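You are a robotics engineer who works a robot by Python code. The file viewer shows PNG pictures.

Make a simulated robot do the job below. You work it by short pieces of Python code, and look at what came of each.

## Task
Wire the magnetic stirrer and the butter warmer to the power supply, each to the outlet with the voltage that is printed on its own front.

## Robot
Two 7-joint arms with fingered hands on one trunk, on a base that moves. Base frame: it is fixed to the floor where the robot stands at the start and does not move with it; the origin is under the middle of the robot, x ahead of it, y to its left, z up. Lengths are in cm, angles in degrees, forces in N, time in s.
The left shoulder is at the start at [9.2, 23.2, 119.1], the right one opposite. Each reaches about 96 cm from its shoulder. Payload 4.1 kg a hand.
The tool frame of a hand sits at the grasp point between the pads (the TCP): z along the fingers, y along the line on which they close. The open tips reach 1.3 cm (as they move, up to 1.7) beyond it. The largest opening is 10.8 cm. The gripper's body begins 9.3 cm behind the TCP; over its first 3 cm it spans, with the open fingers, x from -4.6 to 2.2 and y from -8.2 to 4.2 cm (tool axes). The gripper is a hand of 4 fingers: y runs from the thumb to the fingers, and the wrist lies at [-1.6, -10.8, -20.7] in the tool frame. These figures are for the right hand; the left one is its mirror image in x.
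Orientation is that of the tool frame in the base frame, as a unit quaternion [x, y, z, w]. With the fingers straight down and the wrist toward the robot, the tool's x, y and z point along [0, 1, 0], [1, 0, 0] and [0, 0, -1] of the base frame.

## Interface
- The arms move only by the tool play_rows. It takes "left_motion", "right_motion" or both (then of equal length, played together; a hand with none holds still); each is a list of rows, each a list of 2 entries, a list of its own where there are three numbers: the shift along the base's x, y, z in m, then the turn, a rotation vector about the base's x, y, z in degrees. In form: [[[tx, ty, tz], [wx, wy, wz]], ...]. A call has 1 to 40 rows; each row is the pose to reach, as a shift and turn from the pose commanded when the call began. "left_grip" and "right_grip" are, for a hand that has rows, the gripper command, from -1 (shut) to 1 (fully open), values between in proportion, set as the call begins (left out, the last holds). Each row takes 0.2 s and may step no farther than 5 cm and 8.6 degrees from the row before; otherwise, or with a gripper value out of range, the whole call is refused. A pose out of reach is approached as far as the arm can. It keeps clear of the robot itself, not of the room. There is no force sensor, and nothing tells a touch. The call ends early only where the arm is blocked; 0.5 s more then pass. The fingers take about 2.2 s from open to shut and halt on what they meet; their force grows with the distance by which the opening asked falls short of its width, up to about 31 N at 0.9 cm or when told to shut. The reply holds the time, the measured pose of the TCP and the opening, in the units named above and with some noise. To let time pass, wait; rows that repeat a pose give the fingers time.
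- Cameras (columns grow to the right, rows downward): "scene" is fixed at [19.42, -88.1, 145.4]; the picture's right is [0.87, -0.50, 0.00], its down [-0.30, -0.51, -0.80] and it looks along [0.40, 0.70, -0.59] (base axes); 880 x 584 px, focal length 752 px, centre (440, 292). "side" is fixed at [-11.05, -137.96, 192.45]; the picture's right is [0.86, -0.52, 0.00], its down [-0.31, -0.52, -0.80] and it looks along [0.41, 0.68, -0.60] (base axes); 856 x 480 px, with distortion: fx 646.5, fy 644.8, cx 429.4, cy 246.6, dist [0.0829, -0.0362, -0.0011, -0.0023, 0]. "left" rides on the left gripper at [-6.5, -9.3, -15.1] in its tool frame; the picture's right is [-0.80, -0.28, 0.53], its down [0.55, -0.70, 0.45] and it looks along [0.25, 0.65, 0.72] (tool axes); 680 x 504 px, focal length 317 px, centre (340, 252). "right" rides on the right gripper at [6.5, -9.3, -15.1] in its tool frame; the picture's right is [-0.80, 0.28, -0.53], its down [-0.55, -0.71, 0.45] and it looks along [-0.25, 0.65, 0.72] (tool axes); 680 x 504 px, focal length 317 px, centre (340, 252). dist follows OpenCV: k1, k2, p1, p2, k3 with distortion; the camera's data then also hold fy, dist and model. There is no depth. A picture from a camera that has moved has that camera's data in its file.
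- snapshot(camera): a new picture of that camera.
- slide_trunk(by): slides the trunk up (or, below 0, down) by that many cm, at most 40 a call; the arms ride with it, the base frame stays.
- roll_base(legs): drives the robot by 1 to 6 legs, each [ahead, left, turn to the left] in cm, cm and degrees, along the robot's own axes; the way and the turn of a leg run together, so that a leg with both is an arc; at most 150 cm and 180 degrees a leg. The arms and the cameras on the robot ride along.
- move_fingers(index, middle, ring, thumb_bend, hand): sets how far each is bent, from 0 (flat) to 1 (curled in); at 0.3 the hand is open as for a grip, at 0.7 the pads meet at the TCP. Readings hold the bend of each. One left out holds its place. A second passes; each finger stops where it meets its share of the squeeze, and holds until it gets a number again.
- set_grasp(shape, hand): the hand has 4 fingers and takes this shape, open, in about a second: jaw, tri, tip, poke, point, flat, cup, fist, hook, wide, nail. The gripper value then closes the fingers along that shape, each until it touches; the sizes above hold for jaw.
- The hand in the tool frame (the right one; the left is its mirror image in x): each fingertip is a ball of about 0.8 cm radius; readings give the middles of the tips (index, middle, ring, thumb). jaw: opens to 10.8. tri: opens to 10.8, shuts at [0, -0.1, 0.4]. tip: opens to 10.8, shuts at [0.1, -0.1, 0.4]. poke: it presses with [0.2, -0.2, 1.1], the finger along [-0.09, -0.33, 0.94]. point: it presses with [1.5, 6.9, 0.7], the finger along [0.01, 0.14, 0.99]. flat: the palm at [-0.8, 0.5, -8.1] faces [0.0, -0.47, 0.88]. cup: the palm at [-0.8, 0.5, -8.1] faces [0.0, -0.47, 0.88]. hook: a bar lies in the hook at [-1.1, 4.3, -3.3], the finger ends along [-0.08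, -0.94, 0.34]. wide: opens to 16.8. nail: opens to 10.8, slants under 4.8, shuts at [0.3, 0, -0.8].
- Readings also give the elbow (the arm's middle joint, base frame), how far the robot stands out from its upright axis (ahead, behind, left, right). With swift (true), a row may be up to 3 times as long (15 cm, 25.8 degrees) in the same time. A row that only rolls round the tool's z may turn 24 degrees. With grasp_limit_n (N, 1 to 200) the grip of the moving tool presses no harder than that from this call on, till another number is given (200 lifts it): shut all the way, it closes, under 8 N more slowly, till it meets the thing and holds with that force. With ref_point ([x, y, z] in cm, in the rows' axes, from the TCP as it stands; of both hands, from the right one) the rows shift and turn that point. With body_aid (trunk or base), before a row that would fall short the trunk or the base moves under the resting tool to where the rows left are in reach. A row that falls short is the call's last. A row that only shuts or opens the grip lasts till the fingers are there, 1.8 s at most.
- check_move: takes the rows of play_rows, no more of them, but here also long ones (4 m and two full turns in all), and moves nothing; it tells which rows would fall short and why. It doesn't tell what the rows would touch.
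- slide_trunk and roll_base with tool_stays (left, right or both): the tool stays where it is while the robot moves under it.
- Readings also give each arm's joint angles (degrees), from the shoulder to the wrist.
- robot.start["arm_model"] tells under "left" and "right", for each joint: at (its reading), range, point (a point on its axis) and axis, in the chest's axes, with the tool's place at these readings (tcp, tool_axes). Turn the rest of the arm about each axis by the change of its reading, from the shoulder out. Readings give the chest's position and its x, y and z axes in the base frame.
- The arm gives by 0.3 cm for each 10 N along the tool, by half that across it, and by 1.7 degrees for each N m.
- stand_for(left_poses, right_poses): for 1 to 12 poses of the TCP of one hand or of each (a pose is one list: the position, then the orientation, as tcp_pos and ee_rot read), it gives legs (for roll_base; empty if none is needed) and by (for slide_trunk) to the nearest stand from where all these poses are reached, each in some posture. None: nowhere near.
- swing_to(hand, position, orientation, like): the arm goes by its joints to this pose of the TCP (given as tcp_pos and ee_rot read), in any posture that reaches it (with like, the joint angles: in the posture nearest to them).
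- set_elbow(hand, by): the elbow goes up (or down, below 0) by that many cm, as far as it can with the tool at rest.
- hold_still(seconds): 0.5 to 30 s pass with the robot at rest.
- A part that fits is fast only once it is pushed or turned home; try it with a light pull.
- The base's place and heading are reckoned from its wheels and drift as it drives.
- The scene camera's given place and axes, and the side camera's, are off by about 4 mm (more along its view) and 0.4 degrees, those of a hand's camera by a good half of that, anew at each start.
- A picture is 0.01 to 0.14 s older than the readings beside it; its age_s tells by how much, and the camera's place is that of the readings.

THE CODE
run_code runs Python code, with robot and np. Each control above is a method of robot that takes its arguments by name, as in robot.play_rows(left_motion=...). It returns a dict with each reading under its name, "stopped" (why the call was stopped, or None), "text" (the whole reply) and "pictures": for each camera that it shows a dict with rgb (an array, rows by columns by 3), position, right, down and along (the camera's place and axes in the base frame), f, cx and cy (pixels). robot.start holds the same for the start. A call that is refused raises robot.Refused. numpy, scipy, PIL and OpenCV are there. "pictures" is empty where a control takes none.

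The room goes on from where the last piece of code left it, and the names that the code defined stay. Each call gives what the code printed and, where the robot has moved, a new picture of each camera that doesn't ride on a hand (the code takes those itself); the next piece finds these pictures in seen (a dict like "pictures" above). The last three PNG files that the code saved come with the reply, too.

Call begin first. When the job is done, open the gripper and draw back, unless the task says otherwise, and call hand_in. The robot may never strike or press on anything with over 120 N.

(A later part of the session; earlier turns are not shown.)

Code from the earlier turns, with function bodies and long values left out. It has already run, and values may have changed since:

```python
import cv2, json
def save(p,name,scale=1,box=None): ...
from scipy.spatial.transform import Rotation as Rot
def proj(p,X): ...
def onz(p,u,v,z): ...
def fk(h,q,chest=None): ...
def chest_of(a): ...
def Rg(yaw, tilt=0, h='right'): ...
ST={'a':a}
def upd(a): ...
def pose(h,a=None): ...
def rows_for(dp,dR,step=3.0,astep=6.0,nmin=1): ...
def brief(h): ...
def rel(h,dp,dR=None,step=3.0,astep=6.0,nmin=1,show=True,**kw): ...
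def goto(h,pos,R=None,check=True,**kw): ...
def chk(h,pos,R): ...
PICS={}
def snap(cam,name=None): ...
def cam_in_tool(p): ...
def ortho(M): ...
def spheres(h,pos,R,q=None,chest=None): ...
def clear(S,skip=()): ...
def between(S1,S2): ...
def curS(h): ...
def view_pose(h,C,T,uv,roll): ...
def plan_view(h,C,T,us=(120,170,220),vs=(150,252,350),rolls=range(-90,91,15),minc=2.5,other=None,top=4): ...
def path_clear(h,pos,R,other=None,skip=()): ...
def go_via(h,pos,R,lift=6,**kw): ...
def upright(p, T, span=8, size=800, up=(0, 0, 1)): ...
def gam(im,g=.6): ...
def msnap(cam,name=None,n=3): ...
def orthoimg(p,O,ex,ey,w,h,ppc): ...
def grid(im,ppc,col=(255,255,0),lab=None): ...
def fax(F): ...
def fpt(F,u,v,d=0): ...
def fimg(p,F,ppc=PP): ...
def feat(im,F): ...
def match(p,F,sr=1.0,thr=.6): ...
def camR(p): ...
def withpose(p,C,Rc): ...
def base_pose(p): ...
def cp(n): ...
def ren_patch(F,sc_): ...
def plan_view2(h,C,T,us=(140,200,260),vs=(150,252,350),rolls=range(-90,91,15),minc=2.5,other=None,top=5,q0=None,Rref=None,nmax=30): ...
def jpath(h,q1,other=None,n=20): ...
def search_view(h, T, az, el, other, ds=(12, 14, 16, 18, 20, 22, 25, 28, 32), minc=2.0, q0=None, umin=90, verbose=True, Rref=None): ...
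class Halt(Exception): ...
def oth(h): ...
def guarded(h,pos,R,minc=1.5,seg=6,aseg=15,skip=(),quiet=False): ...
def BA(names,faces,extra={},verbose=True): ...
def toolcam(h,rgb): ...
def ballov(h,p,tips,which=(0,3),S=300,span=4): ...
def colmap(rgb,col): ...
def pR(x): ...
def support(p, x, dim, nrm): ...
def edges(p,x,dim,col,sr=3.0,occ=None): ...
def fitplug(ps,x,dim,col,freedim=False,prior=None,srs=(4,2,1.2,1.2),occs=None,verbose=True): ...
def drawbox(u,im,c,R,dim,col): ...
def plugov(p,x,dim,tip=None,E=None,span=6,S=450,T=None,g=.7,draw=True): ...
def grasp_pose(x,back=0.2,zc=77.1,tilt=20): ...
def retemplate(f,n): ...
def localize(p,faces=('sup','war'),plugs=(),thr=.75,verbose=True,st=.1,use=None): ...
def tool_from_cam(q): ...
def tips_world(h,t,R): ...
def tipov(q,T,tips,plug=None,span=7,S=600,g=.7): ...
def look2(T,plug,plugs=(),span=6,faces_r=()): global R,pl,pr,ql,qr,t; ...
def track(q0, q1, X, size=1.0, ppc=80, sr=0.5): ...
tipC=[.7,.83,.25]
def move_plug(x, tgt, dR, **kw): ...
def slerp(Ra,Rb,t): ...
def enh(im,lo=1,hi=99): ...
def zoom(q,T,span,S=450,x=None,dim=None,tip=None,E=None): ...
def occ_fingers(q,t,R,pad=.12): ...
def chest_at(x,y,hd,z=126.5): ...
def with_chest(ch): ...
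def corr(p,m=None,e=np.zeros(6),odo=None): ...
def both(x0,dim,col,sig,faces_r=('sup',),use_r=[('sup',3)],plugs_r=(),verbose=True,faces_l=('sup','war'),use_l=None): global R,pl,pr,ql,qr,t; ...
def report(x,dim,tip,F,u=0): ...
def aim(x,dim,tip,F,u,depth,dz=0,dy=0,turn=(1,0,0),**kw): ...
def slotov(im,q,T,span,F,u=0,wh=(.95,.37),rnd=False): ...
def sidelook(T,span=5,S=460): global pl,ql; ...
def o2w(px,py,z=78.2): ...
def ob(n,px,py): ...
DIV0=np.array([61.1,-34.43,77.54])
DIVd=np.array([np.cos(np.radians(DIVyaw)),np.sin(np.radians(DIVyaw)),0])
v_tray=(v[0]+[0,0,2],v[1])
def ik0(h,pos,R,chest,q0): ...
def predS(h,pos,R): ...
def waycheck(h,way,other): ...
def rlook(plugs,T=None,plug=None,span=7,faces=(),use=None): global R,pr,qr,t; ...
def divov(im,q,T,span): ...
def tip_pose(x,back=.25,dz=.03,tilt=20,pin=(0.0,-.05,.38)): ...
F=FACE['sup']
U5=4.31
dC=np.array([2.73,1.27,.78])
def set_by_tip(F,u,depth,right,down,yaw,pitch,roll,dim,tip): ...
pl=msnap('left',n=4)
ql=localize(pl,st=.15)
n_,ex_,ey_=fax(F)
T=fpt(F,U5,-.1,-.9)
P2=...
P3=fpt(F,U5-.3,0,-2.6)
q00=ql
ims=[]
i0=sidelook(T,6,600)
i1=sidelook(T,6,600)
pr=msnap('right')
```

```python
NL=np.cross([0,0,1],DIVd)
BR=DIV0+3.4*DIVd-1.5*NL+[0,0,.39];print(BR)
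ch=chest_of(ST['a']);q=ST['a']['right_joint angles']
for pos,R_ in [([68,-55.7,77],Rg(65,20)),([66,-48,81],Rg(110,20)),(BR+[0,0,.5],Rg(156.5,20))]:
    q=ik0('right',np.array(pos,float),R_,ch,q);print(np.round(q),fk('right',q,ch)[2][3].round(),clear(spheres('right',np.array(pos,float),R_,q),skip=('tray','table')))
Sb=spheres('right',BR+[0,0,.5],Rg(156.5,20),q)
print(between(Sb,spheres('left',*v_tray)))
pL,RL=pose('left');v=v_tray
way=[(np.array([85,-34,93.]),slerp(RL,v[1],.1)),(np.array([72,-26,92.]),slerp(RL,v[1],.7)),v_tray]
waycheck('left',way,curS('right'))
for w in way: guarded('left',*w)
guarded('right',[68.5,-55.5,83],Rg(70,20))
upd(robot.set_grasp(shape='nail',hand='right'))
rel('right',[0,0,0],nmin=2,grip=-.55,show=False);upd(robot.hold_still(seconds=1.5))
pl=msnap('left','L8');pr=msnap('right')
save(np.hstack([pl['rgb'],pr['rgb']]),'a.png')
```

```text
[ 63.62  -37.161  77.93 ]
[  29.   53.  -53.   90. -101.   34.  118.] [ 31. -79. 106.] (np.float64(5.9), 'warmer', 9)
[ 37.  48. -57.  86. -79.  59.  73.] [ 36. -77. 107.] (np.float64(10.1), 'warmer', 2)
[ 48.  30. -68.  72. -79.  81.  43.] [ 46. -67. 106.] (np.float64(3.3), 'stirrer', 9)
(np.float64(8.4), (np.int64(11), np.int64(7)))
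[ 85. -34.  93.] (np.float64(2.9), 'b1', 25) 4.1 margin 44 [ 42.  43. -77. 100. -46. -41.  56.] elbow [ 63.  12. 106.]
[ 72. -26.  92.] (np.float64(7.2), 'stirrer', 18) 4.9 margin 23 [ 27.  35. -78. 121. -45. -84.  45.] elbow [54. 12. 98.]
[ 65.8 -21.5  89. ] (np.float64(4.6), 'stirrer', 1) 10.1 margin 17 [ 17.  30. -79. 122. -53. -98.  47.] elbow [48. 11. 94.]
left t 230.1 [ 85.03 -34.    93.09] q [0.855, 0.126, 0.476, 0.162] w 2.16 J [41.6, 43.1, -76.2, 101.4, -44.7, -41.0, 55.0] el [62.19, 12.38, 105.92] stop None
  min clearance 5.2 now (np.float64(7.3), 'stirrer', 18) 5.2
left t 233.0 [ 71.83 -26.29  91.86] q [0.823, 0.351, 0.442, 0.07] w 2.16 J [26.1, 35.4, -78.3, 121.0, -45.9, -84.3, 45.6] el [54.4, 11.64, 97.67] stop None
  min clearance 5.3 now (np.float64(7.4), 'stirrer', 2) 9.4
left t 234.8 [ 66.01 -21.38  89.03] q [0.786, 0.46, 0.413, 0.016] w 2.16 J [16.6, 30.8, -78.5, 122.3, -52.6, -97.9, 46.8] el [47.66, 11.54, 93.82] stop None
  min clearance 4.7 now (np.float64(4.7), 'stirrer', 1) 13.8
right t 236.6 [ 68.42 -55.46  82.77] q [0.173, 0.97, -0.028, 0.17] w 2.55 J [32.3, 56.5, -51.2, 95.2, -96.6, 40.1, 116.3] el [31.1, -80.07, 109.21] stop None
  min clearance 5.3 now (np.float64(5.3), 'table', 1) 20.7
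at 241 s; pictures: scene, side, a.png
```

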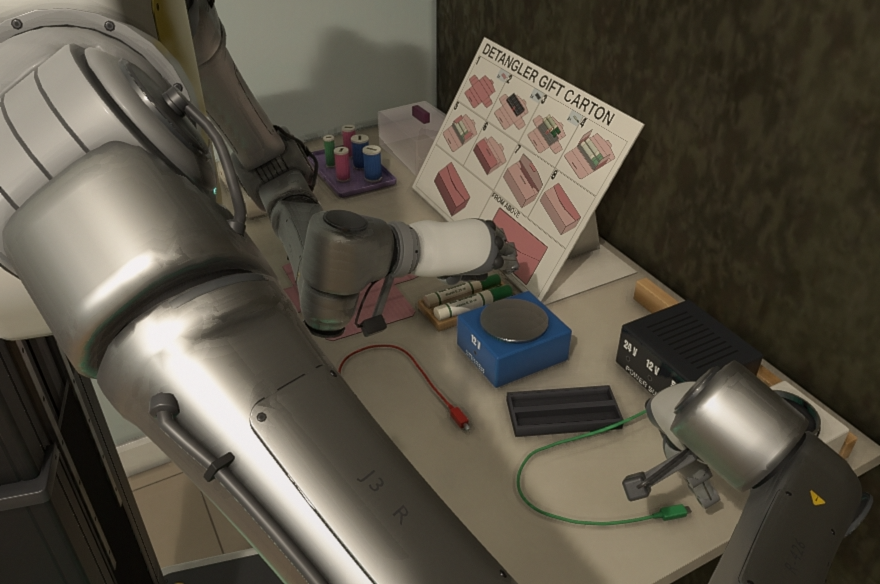

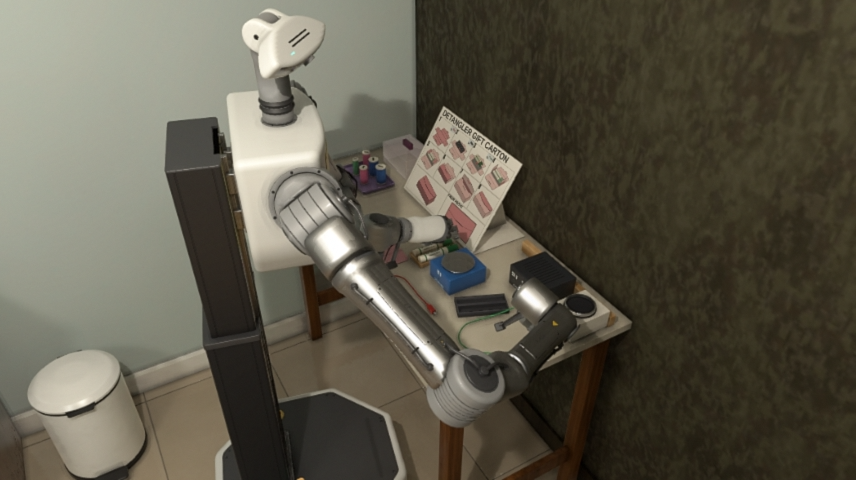

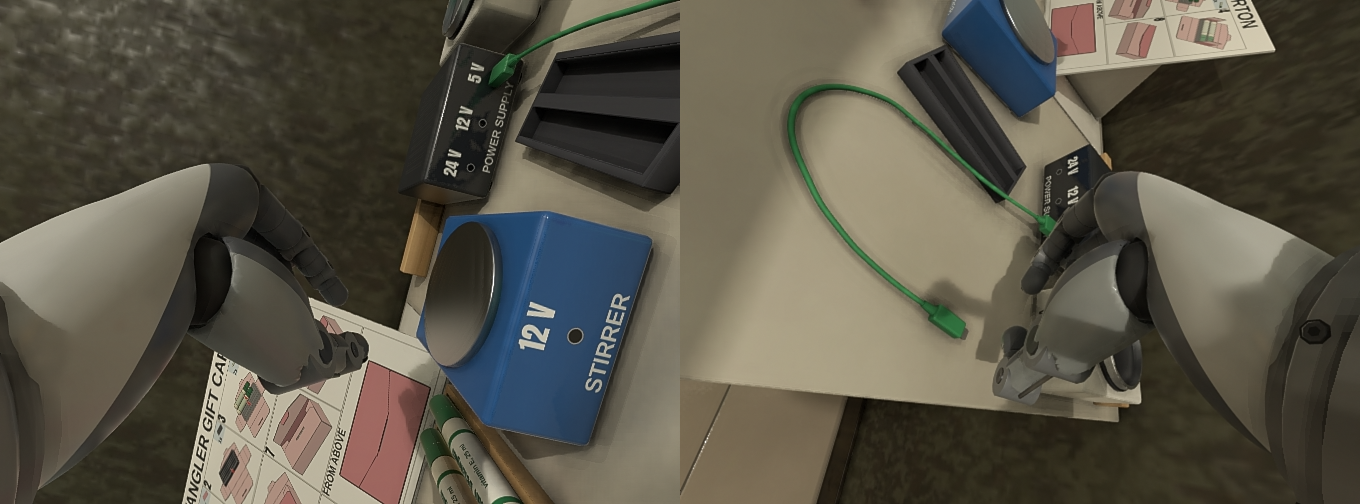

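```python
def fit_on_table(q,uv,yaw,dim,col,zc):
    X=onz(q,*uv,zc);best=None
    for dy in(-12,0,12):
        x0=np.r_[X,yaw+dy,0,0]
        x,_,E=fitplug([q],x0,dim,col,prior=(x0,np.array([1,1,.002,30,.02,.02])),srs=(5,3,2,1.2,1.2),verbose=False)
        e=E[0];r_=np.abs(support(q,x,dim,e[:,2:])-(e[:,:2]*e[:,2:]).sum(1));sc_=(r_<.5).sum()
        if best is None or sc_>best[0]: best=(sc_,x,E)
    print('fit',best[1],best[0],len(best[2][0]));return best[1],best[2][0]
qr=corr(pr);t,R=tool_from_cam(qr)
xC,e=fit_on_table(qr,(268,322),-20,dC,'g',76.54)
i0=zoom(qr,xC[:3],6,500,xC,dC,tipC,e)
PIN=np.array([0.15,0,-0.83]);gp,gR=grasp_pose(xC,back=.15,zc=77.15,tilt=20)
rel('right',gp+[0,0,1.0]-t,gR*R.inv(),step=1.0)
pr=msnap('right');qr=corr(pr);t,R=tool_from_cam(qr)
x2,e=fit_on_table(qr,proj(qr,xC[:3]),xC[3],dC,'g',76.54)
tw=tips_world('right',t,R)[[0,3]];print(t,'mid of tips in plug frame',(tw.mean(0)-x2[:3])@pR(x2),tw)
save(np.hstack([i0,tipov(qr,x2[:3]+[0,0,.5],tw,(x2,dC),7,500)]),'a.png')
```

```text
fit [ 68.141 -55.333  76.54  -19.298  -0.      0.   ] 54 86
right t 243.1 [ 68.38 -55.43  77.3 ] q [0.168, 0.97, -0.029, 0.172] w 2.6 J [29.1, 52.1, -52.4, 88.6, -95.5, 36.6, 108.4] el [30.7, -78.52, 106.09] stop None
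fit [ 68.173 -55.414  76.54  -20.243   0.002   0.   ] 45 73
[ 68.449 -55.358  77.36 ] mid of tips in plug frame [-0.102  0.092  1.568] [[ 68.68  -53.32   78.037]
 [ 67.537 -57.264  78.178]]
at 243 s; pictures: scene, side, a.png
```

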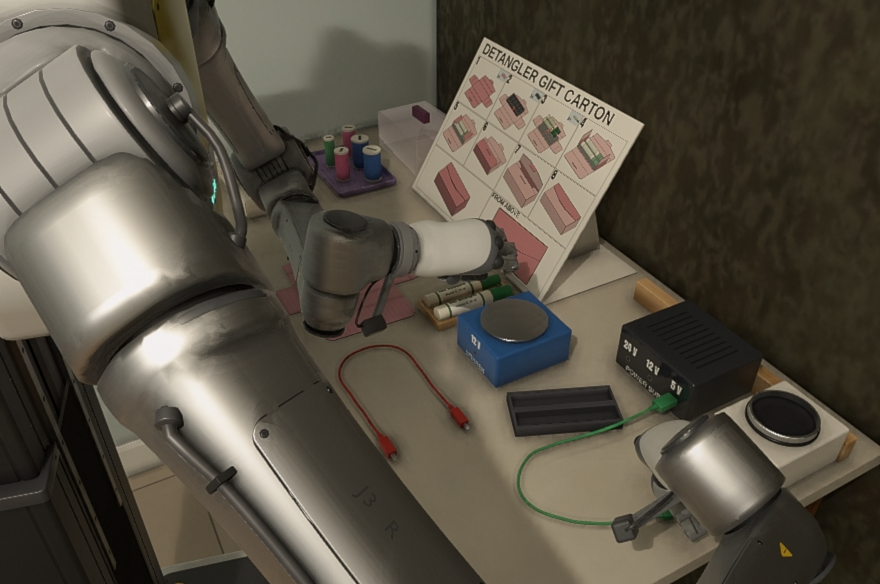

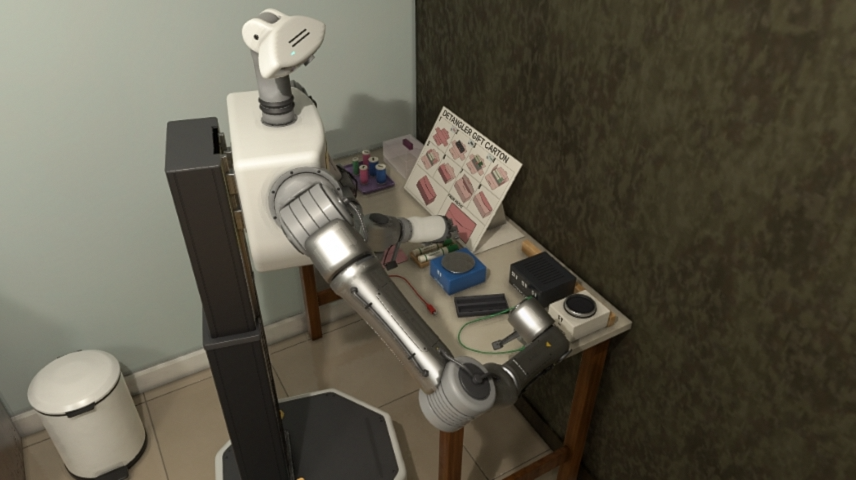

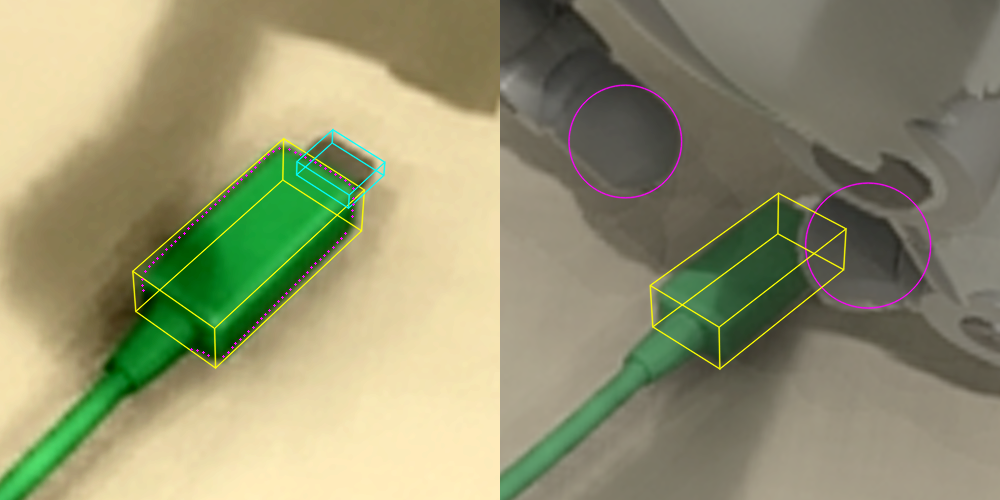

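```python
xC=x2
rel('right',pR(xC)@[-.03,-.1,-1.17],step=.4)
rel('right',[0,0,0],nmin=1,grip=-1,grasp_limit_n=5)
i0=rlook([],xC[:3]+[0,0,.5],(xC,dC),7)
rel('right',[0,0,4],step=.8)
x1=xC.copy();x1[2]+=3.85
i1=rlook([],x1[:3]+[0,0,.5],(x1,dC),7)
save(np.hstack([i0,i1]),'a.png')
```

```text
right t 244.1 [ 68.32 -55.33  76.17] q [0.168, 0.97, -0.027, 0.172] w 2.66 J [28.5, 51.2, -52.5, 87.1, -95.0, 36.0, 106.6] el [30.7, -78.33, 105.82] stop None
right t 245.6 [ 68.31 -55.33  76.17] q [0.168, 0.97, -0.029, 0.172] w 1.04 J [28.5, 51.2, -52.5, 87.1, -95.0, 36.0, 106.6] el [30.7, -78.33, 105.82] stop None
right e [0. 0. 0. 0. 0. 0.] [] []
tcp cam [ 68.417 -55.319  76.324] read [ 68.31 -55.33  76.17] tips [[0.29, 1.33, -0.78], [0.25, -1.21, -0.94]] world [[68.35, -53.89, 76.96], [67.48, -56.28, 77.11]] w 1.04
right t 247.0 [ 68.4  -55.44  80.13] q [0.168, 0.97, -0.03, 0.172] w 0.96 J [30.5, 54.4, -51.6, 92.4, -96.5, 38.4, 112.4] el [30.79, -79.14, 107.58] stop None
right e [0. 0. 0. 0. 0. 0.] [] []
tcp cam [ 68.367 -55.43   80.263] read [ 68.4  -55.44  80.13] tips [[0.24, 1.37, -0.71], [0.25, -1.21, -0.94]] world [[68.38, -53.98, 80.85], [67.44, -56.39, 81.06]] w 0.96
at 247 s; pictures: scene, side, a.png
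```

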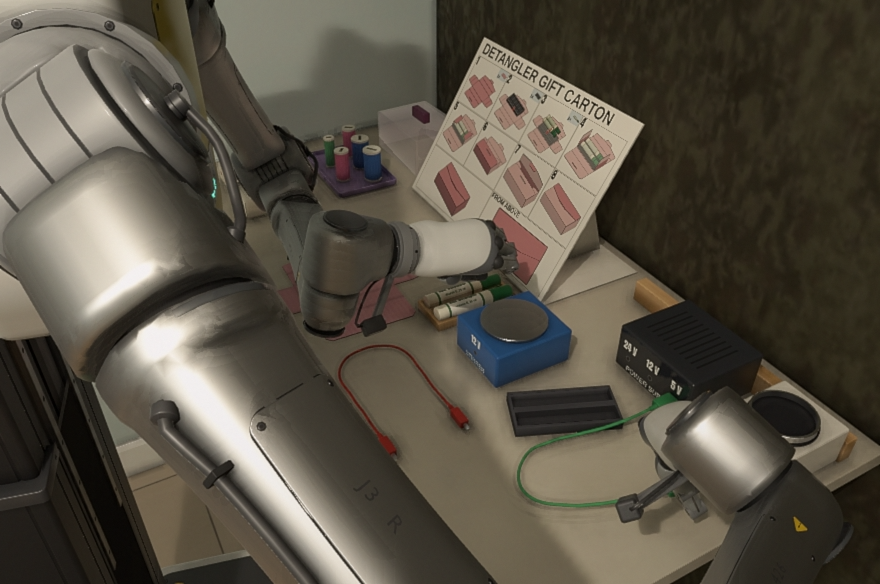

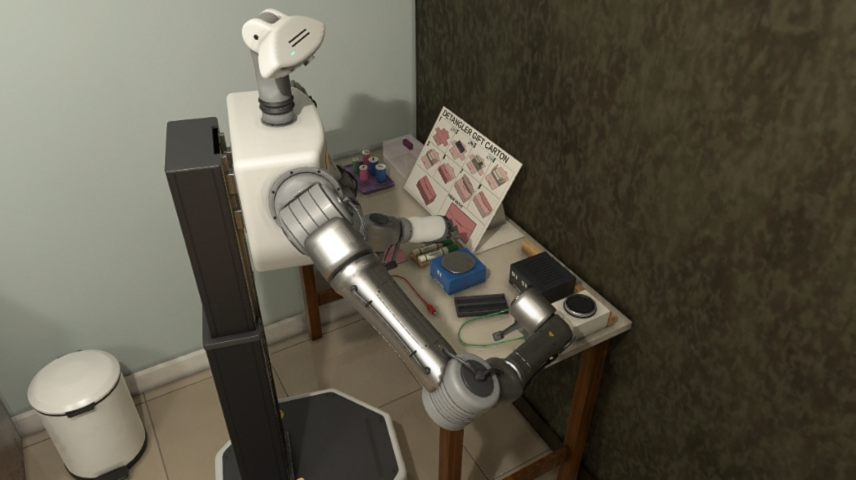

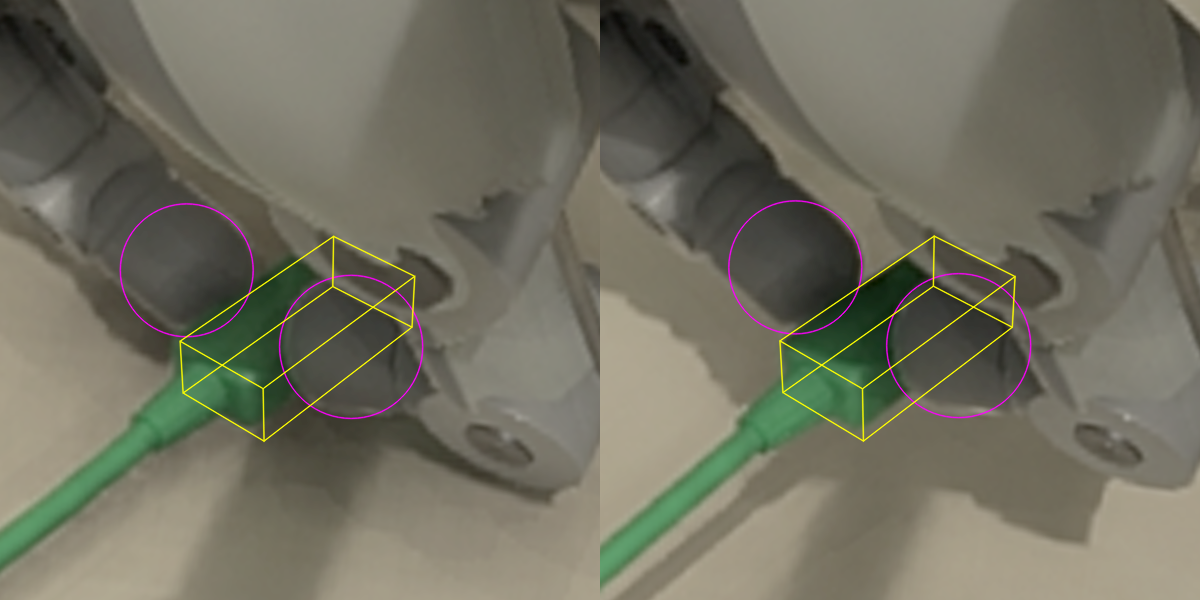

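```python
xh=x1.copy();xh[:3]+=pR(xh)@[-.05,.1,0];xh[4:]=0
def carry(x,pos,yaw,**kw):
    move_plug(x,np.array(pos,float),Rot.from_euler('z',yaw-x[3],degrees=True),**kw);return np.r_[pos,yaw,x[4],x[5]]
xh=carry(xh,[67.5,-47,80.4],22,step=1.2,astep=4)
print(clear(curS('right'),skip=('tray','table')),between(curS('right'),curS('left')))
xh=carry(xh,BR+[0,0,2.2],66.5,step=1.2,astep=4)
print(clear(curS('right'),skip=('tray','table')),between(curS('right'),curS('left')))
xh=carry(xh,BR+[0,0,.9],66.5,step=.5)
xf,E=both(xh,dC,'g',[.25,.25,.15,3,3,1],faces_r=(),faces_l=('sup',))
d=xf[:3]-BR;print('along',d@DIVd,'left',d@NL,'gap',d[2])
def trayov(im,q,T,span):
    U=upright(q,T,span,im.shape[0])
    for sg in(-2.95,-2.55,-.5,.5):
        a_,b_=proj(U,np.array([DIV0+sg*NL+0*DIVd,DIV0+sg*NL+12.7*DIVd]));cv2.line(im,tuple((a_*16).astype(int)),tuple((b_*16).astype(int)),(255,60,60),1,cv2.LINE_AA,4)
    return im
save(np.hstack([trayov(zoom(q,xf[:3],9,600,xf,dC,tipC,e),q,xf[:3],9) for q,e in zip((ql,qr),E)]),'a.png')
save(np.hstack([pl['rgb'],pr['rgb']]),'b.png')
```

```text
right t 249.6 [ 67.94 -46.91  80.34] q [-0.192, 0.966, 0.036, 0.172] w 0.98 J [38.3, 43.8, -56.2, 81.8, -79.6, 61.2, 69.9] el [37.57, -75.3, 105.79] stop None
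(np.float64(8.0), 'warmer', 2) (np.float64(13.7), (np.int64(10), np.int64(7)))
right t 252.4 [ 63.59 -36.92  79.87] q [-0.544, 0.82, 0.098, 0.149] w 0.98 J [48.7, 30.4, -66.8, 74.8, -79.4, 82.3, 44.6] el [46.33, -67.44, 106.1] stop None
(np.float64(3.9), 'stirrer', 9) (np.float64(7.8), (np.int64(10), np.int64(11)))
right t 253.3 [ 63.69 -36.77  78.7 ] q [-0.544, 0.82, 0.099, 0.147] w 0.98 J [48.1, 29.6, -67.3, 73.1, -79.7, 81.7, 43.3] el [46.29, -67.5, 105.45] stop None
left e [-0.141  0.023 -0.034 -0.003  0.01  -0.008] [('sup', 0, 0.96, 0.1), ('sup', 1, 0.98, 0.1), ('sup', 4, 0.83, 0.2), ('sup', 6, 0.85, 0.3)] []
right e [0. 0. 0. 0. 0. 0.] [] []
x [ 63.463 -36.934  78.816  67.163  -0.502  -0.045] dim [2.73 1.27 0.78] n [40, 15] rms 0.16 sd [0.01 0.01 0.01 0.64 0.69 1.99]
along -0.23451950574556046 left 0.14578795168008657 gap 0.8855204368738896
at 253 s; pictures: scene, side, a.png, b.png
```

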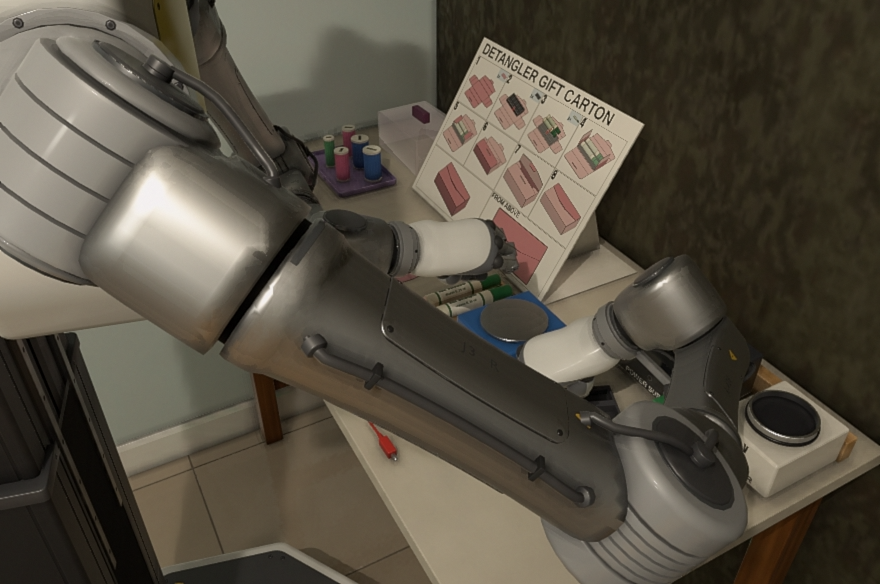

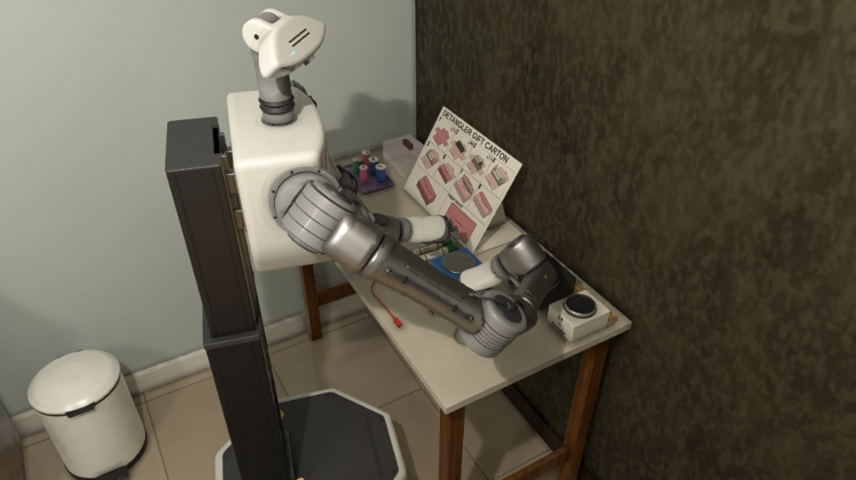

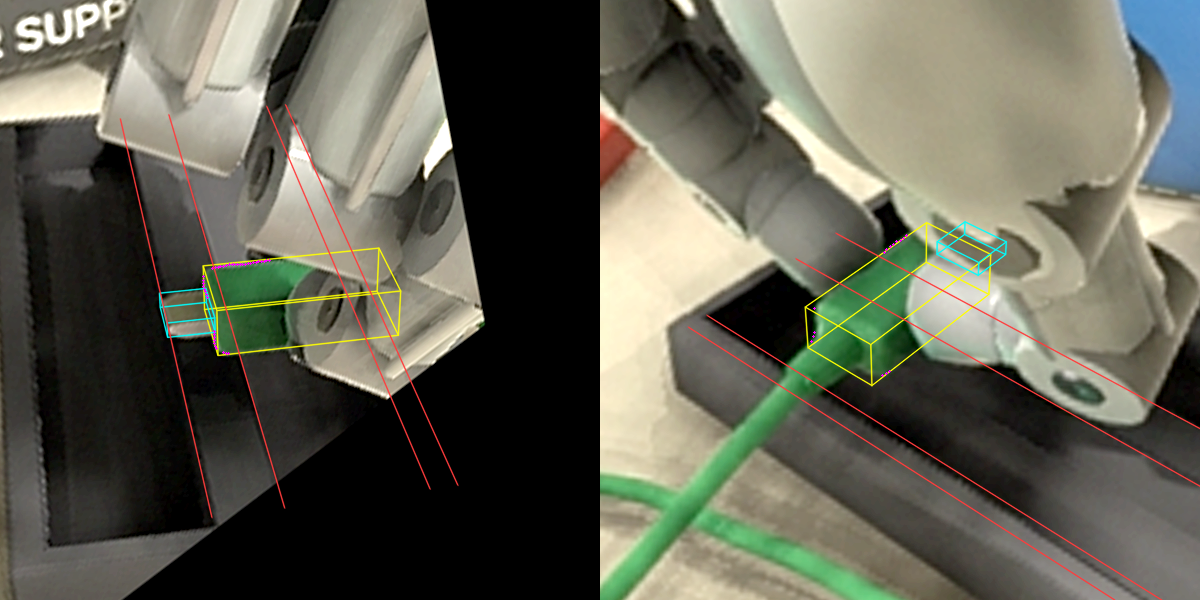

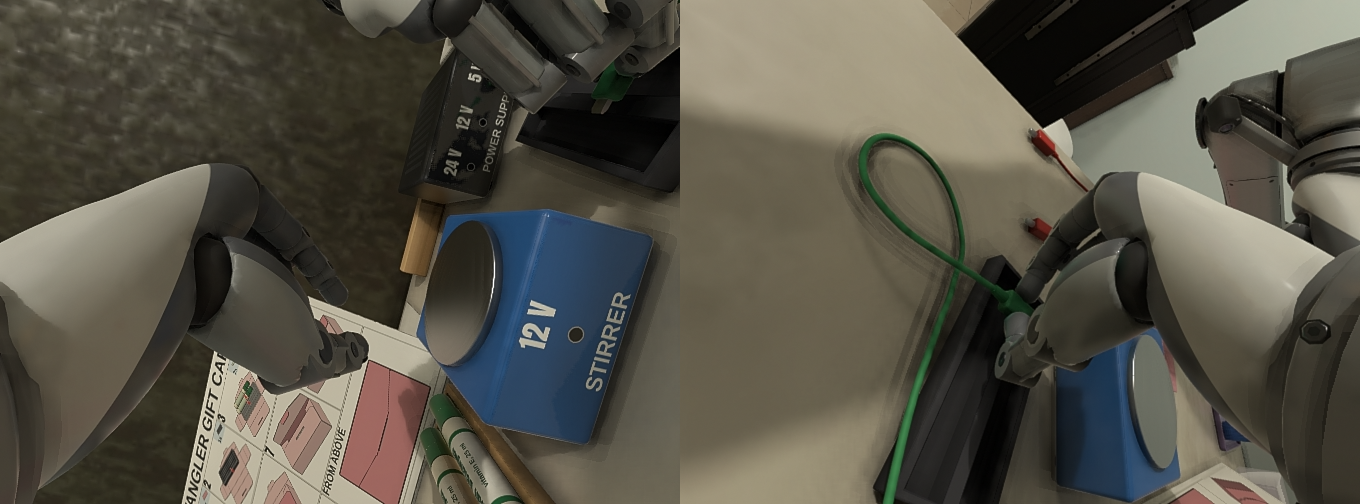

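```python
rel('right',[0,0,-.88]+.2*DIVd,step=.2)
T=BR
i0=sidelook(T,7,450)
rel('right',[0,0,0],nmin=2,grip=-.68);upd(robot.hold_still(seconds=1.0))
i1=sidelook(T,7,450)
i2=rlook([],T,None,7)
save(np.hstack([i0,i1,cv2.resize(i2,(450,450))]),'a.png')
```

```text
right t 254.7 [ 63.86 -36.95  77.75] q [-0.543, 0.821, 0.098, 0.148] w 1.05 J [47.8, 29.0, -67.6, 71.4, -79.9, 81.4, 42.0] el [46.21, -66.93, 105.18] stop None
right t 256.2 [ 63.87 -36.95  77.75] q [-0.543, 0.821, 0.098, 0.148] w 1.78 J [47.8, 29.0, -67.6, 71.4, -79.9, 81.4, 42.0] el [46.21, -66.93, 105.18] stop None
right e [0. 0. 0. 0. 0. 0.] [] []
tcp cam [ 63.818 -36.93   77.873] read [ 63.87 -36.95  77.75] tips [[0.16, 1.64, -0.79], [0.05, -1.7, -0.96]] world [[62.14, -36.69, 78.56], [65.24, -37.94, 78.75]] w 1.78
at 257 s; pictures: scene, side, a.png
```

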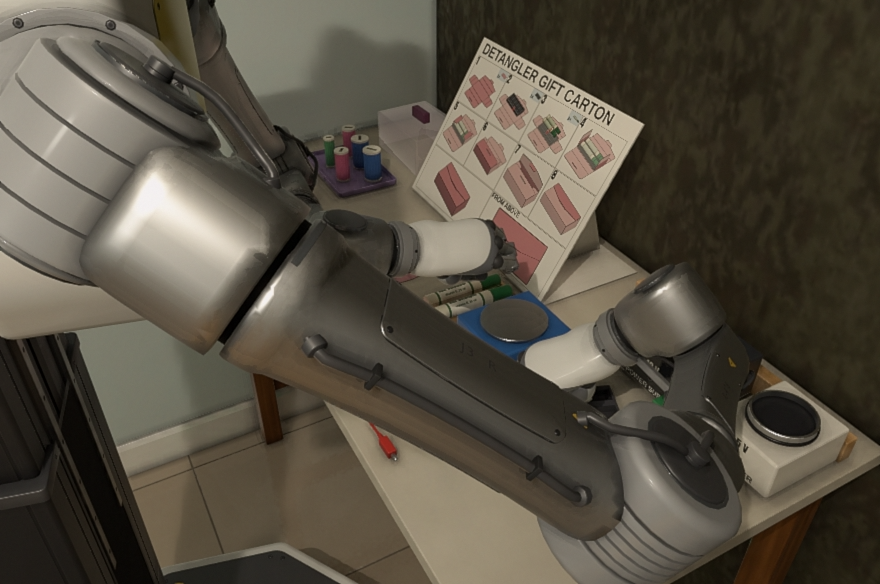

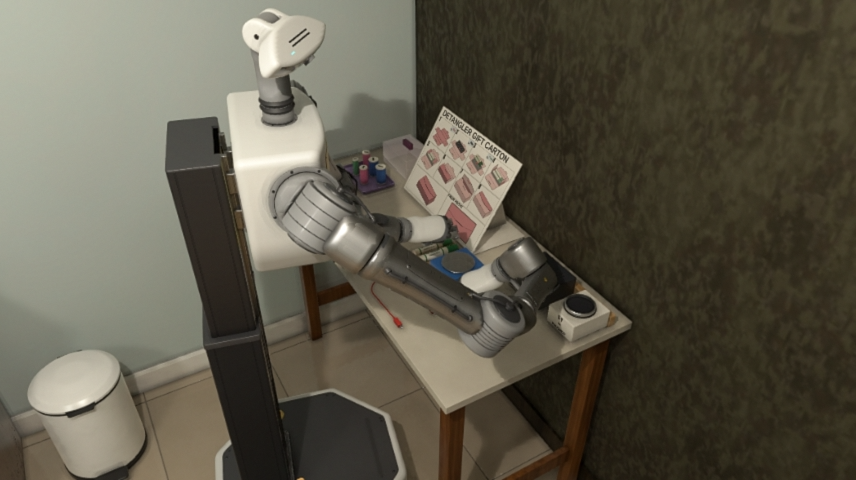

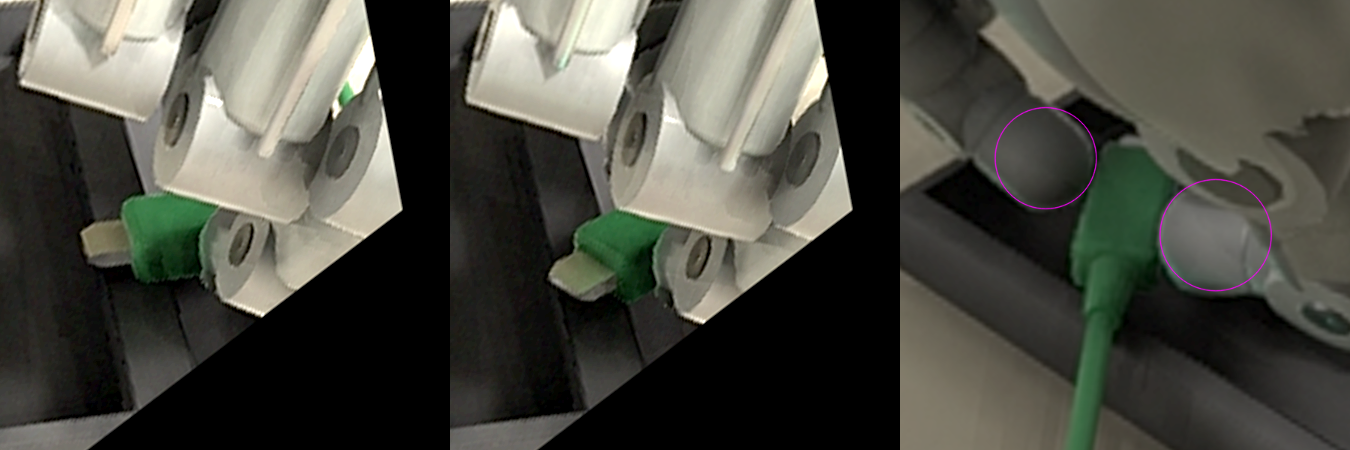

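```python
ql['rgb']=pl['rgb']
best=None
for yw in (88,98,108):
    x0=np.r_[BR+[0,0,0],yw,0,0]
    x,_,E=fitplug([ql,qr],x0,dC,'g',prior=(x0,np.array([.5,.5,.1,10,5,3])),srs=(5,3,2,1.2))
    if best is None or sum(map(len,E))>best[0]: best=(sum(map(len,E)),x,E)
xf,E=best[1:];d=xf[:3]-BR;print('along',d@DIVd,'left',d@NL,'gap',d[2])
save(np.hstack([trayov(zoom(q,xf[:3],7,600,xf,dC,tipC,e),q,xf[:3],7) for q,e in zip((ql,qr),E)]),'a.png')
save(gam(pr['rgb'],.8),'b.png',1.5)
```

```text
x [ 63.693 -36.606  77.735  87.413   5.222  -0.329] dim [2.73 1.27 0.78] n [17, 17] rms 0.18 sd [ 0.06  0.13  0.46  2.61 20.6   6.02]
x [ 63.575 -36.9    77.903  98.394  -0.203   1.14 ] dim [2.73 1.27 0.78] n [15, 33] rms 0.1 sd [0.1  0.21 0.2  6.98 6.02 5.26]
x [ 63.433 -36.971  77.891 106.911  -1.948  -0.353] dim [2.73 1.27 0.78] n [6, 35] rms 0.22 sd [0.11 0.32 0.11 0.69 8.06 3.56]
along -0.14597584550495807 left 0.22196819358256872 gap -0.027360398227912697
at 257 s; pictures: a.png, b.png
```

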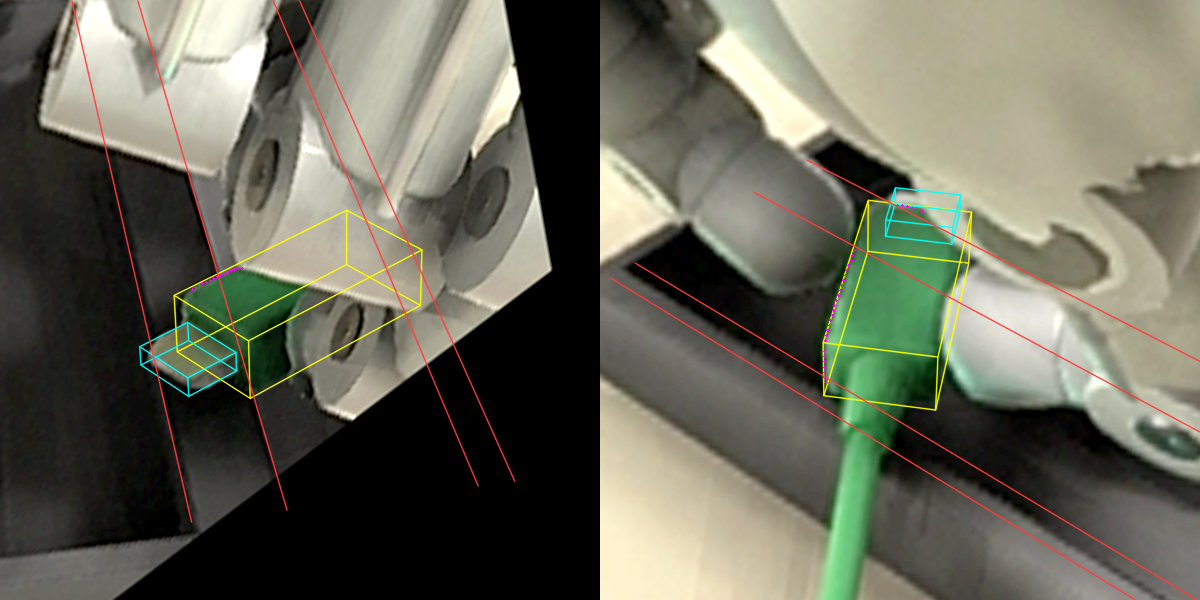

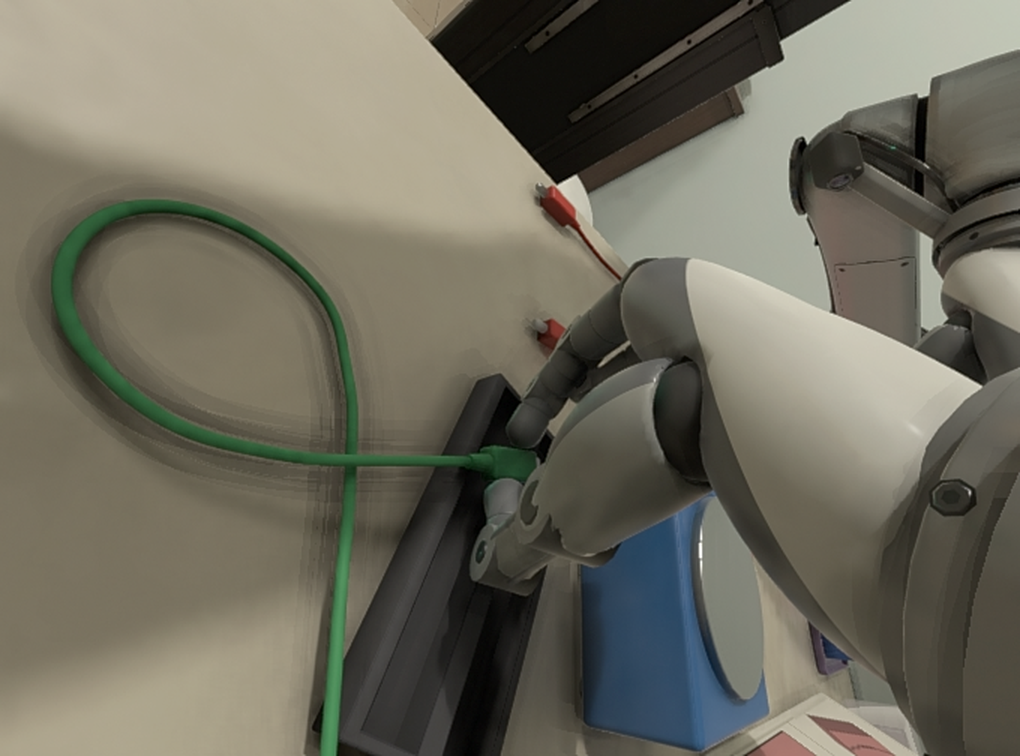

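```python
xs=np.r_[xf[:2],77.93,100,0,0]
gp,gR=grasp_pose(xs,back=.1,zc=78.6,tilt=20)
q=ik0('right',gp,gR,chest_of(ST['a']),ST['a']['right_joint angles']);S_=spheres('right',gp,gR,q);print(q,clear(S_,skip=('tray','table')),between(S_,curS('left')))
pc=t+R.apply(PIN);print(pc,gp+gR.apply(PIN))
rel('right',[0,0,0],nmin=2,grip=-.6,show=False);upd(robot.hold_still(seconds=.7))
move_plug(pc,gp+gR.apply(PIN),gR*R.inv(),astep=3)
i1=sidelook(T,7,600)
i2=rlook([],xs[:3]+[0,0,.3],(xs,dC),7)
save(np.hstack([i1,i2]),'a.png')
```

```text
[ 56.499  21.075 -75.871  60.573 -82.471  96.528  16.154] (np.float64(4.0), 'stirrer', 8) (np.float64(7.2), (np.int64(25), np.int64(7)))
[ 63.653 -37.327  78.599] [ 63.592 -36.998  78.6  ]
right t 261.1 [ 63.47 -36.47  77.83] q [0.753, -0.635, -0.129, -0.114] w 2.22 J [56.3, 21.5, -75.6, 62.0, -82.9, 96.0, 17.3] el [51.39, -61.69, 107.66] stop None
right e [0. 0. 0. 0. 0. 0.] [] []
tcp cam [ 63.444 -36.567  77.947] read [ 63.47 -36.47  77.83] tips [[0.2, 1.91, -0.79], [-0.02, -1.88, -0.82]] world [[61.64, -37.34, 78.61], [65.34, -36.51, 78.74]] w 2.22
at 261 s; pictures: scene, side, a.png
```

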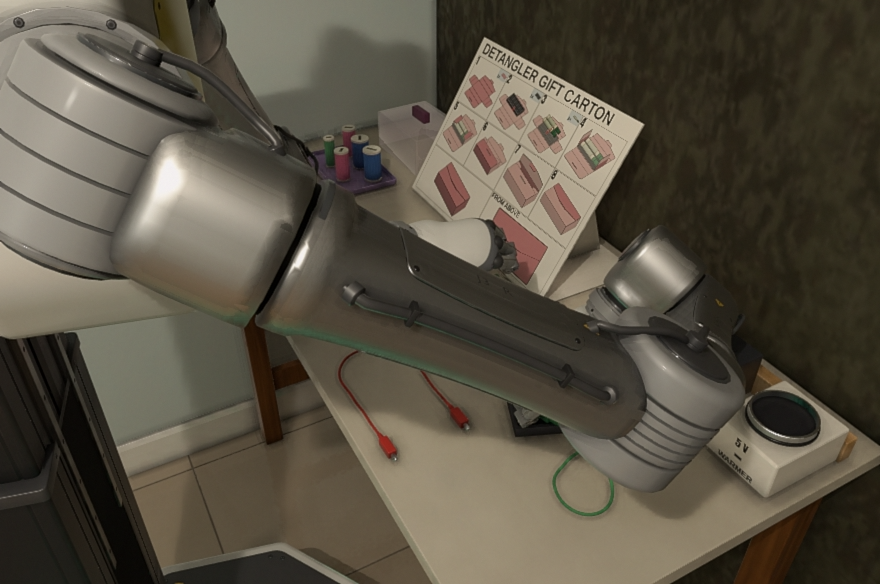

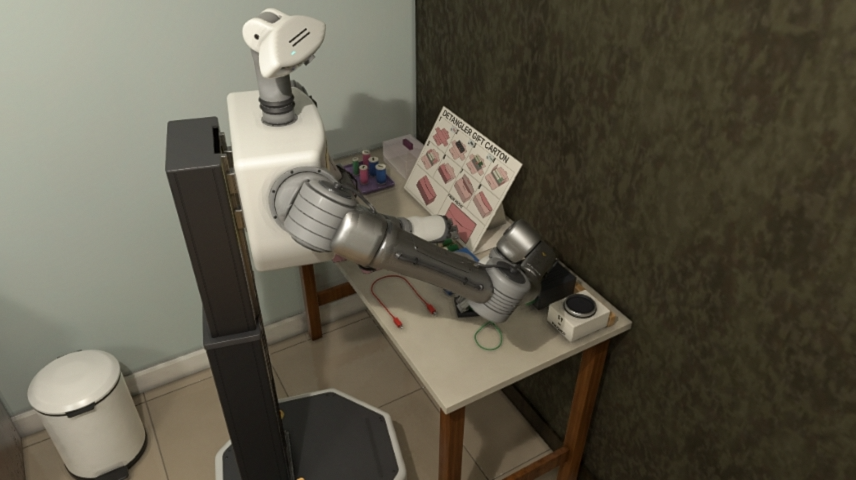

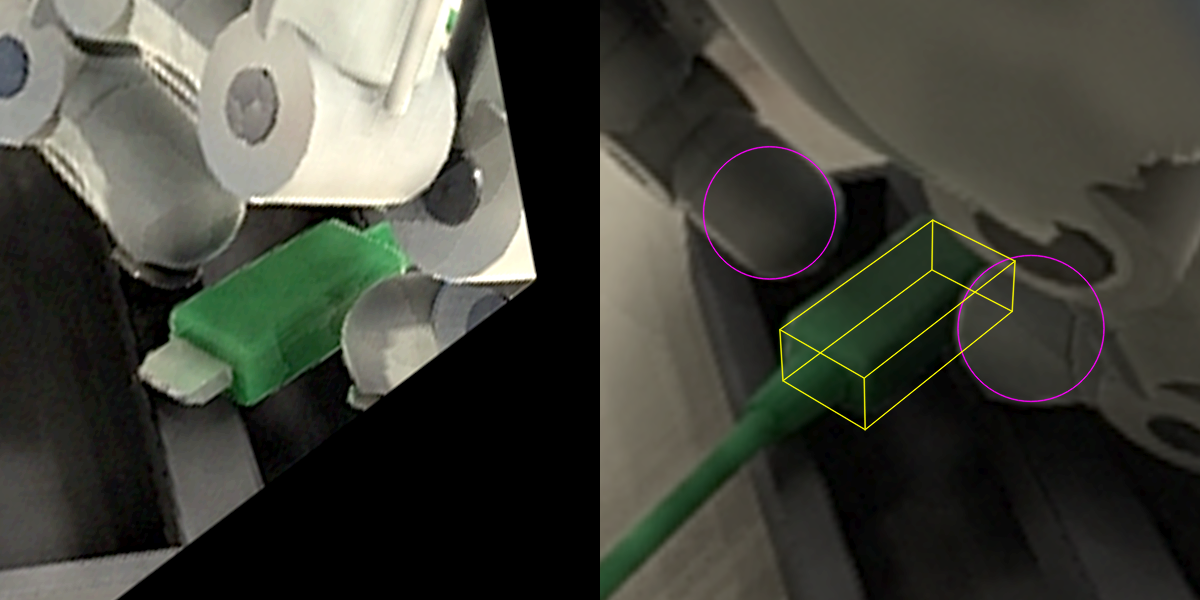

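```python
rel('right',[0.05,0,-.22],step=.1,show=False)
rel('right',[0,0,0],nmin=1,grip=-1,grasp_limit_n=5)
rel('right',[0,0,1.3],step=.5)
xh=xs.copy();xh[2]+=1.2
i0=rlook([],xh[:3]+[0,0,.3],(xh,dC),7)
save(np.hstack([sidelook(xh[:3],7,600),i0]),'a.png')
```

```text
right t 263.6 [ 63.55 -36.55  77.69] q [0.753, -0.635, -0.129, -0.114] w 0.88 J [56.2, 21.3, -75.7, 61.5, -83.0, 95.9, 17.1] el [51.18, -61.66, 107.86] stop None
right t 264.6 [ 63.53 -36.51  78.73] q [0.753, -0.635, -0.129, -0.114] w 0.81 J [56.8, 22.0, -75.2, 63.1, -82.4, 96.5, 18.3] el [51.53, -61.99, 108.19] stop None
right e [0. 0. 0. 0. 0. 0.] [] []
tcp cam [ 63.542 -36.513  78.862] read [ 63.53 -36.51  78.73] tips [[0.36, 1.2, -0.71], [0.12, -1.37, -0.96]] world [[62.46, -37.29, 79.4], [64.96, -36.72, 79.73]] w 0.81
at 265 s; pictures: scene, side, a.png
```

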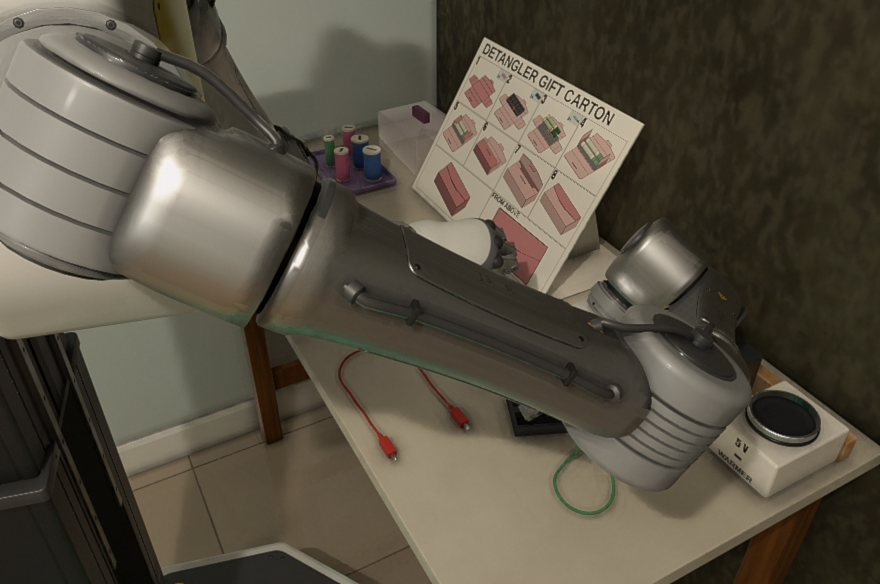

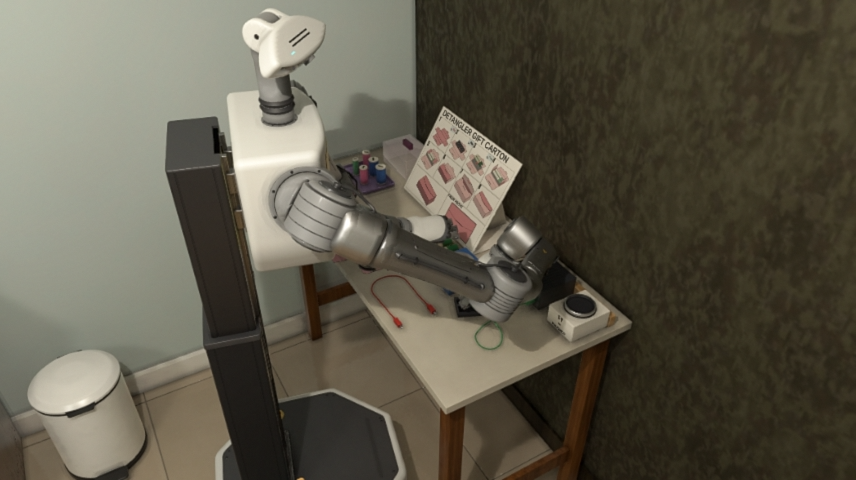

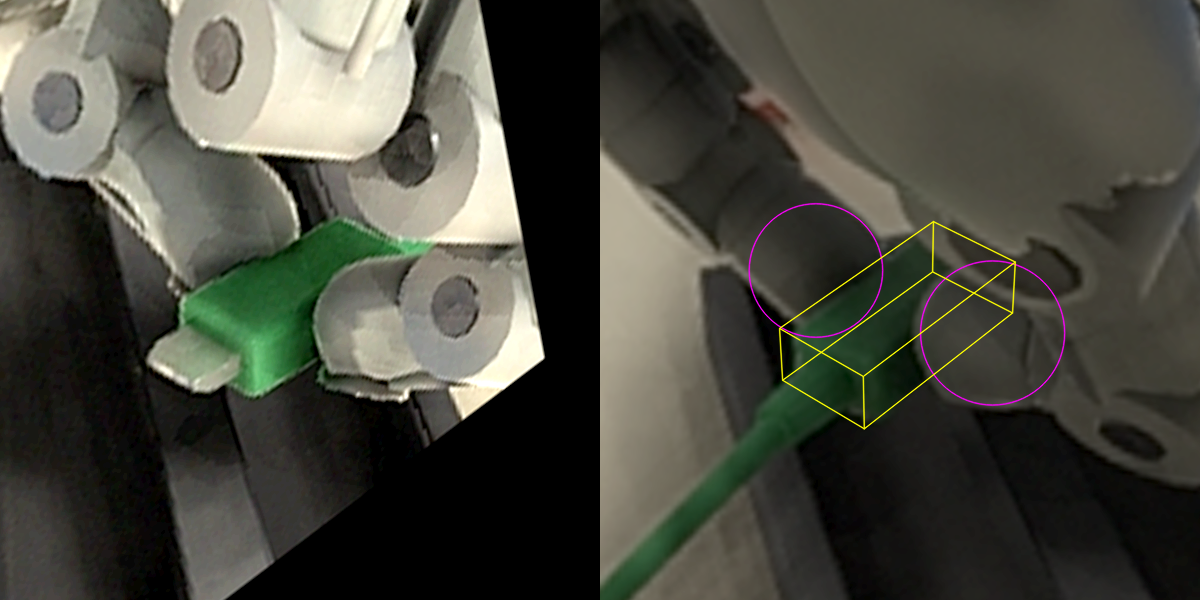

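```python
BR=DIV0+8.7*DIVd-1.4*NL+[0,0,.39]
xh[:3]+=pR(xh)@[-.05,-.1,-.1]
p_,R_=pose('right');S_=predS('right',p_+BR+[0,0,1.1]-xh[:3],Rot.from_euler('z',-36,degrees=True)*R_);print(clear(S_,skip=('tray','table')),between(S_,curS('left')))
xh=carry(xh,BR+[0,0,1.1],64,step=.8,astep=4)
xf,E=both(xh,dC,'g',[.25,.25,.15,3,3,1],faces_r=(),faces_l=('sup',))
d=xf[:3]-BR;print('along',d@DIVd,'left',d@NL,'gap',d[2])
save(np.hstack([trayov(zoom(q,xf[:3],9,600,xf,dC,tipC,e),q,xf[:3],9) for q,e in zip((ql,qr),E)]),'a.png')
save(gam(pr['rgb'],.8),'b.png',1.3)
```

```text
(np.float64(4.7), 'stirrer', 9) (np.float64(8.9), (np.int64(10), np.int64(7)))
right t 266.8 [ 68.59 -38.64  78.81] q [-0.52, 0.836, 0.093, 0.148] w 0.81 J [51.3, 27.5, -66.7, 62.4, -76.8, 83.1, 38.8] el [48.28, -65.85, 106.79] stop None
left e [-0.146  0.015 -0.033 -0.009  0.01  -0.01 ] [('sup', 0, 0.96, 0.1), ('sup', 1, 0.98, 0.0), ('sup', 3, 0.9, 0.0), ('sup', 4, 0.87, 0.2)] []
right e [0. 0. 0. 0. 0. 0.] [] []
x [ 68.446 -39.136  79.19   62.306   0.039  -0.363] dim [2.73 1.27 0.78] n [28, 9] rms 0.2 sd [0.02 0.02 0.02 1.05 0.97 2.15]
along -0.08690327767779897 left 0.012921319850456976 gap 1.2597420906865722
at 267 s; pictures: scene, side, a.png, b.png
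```

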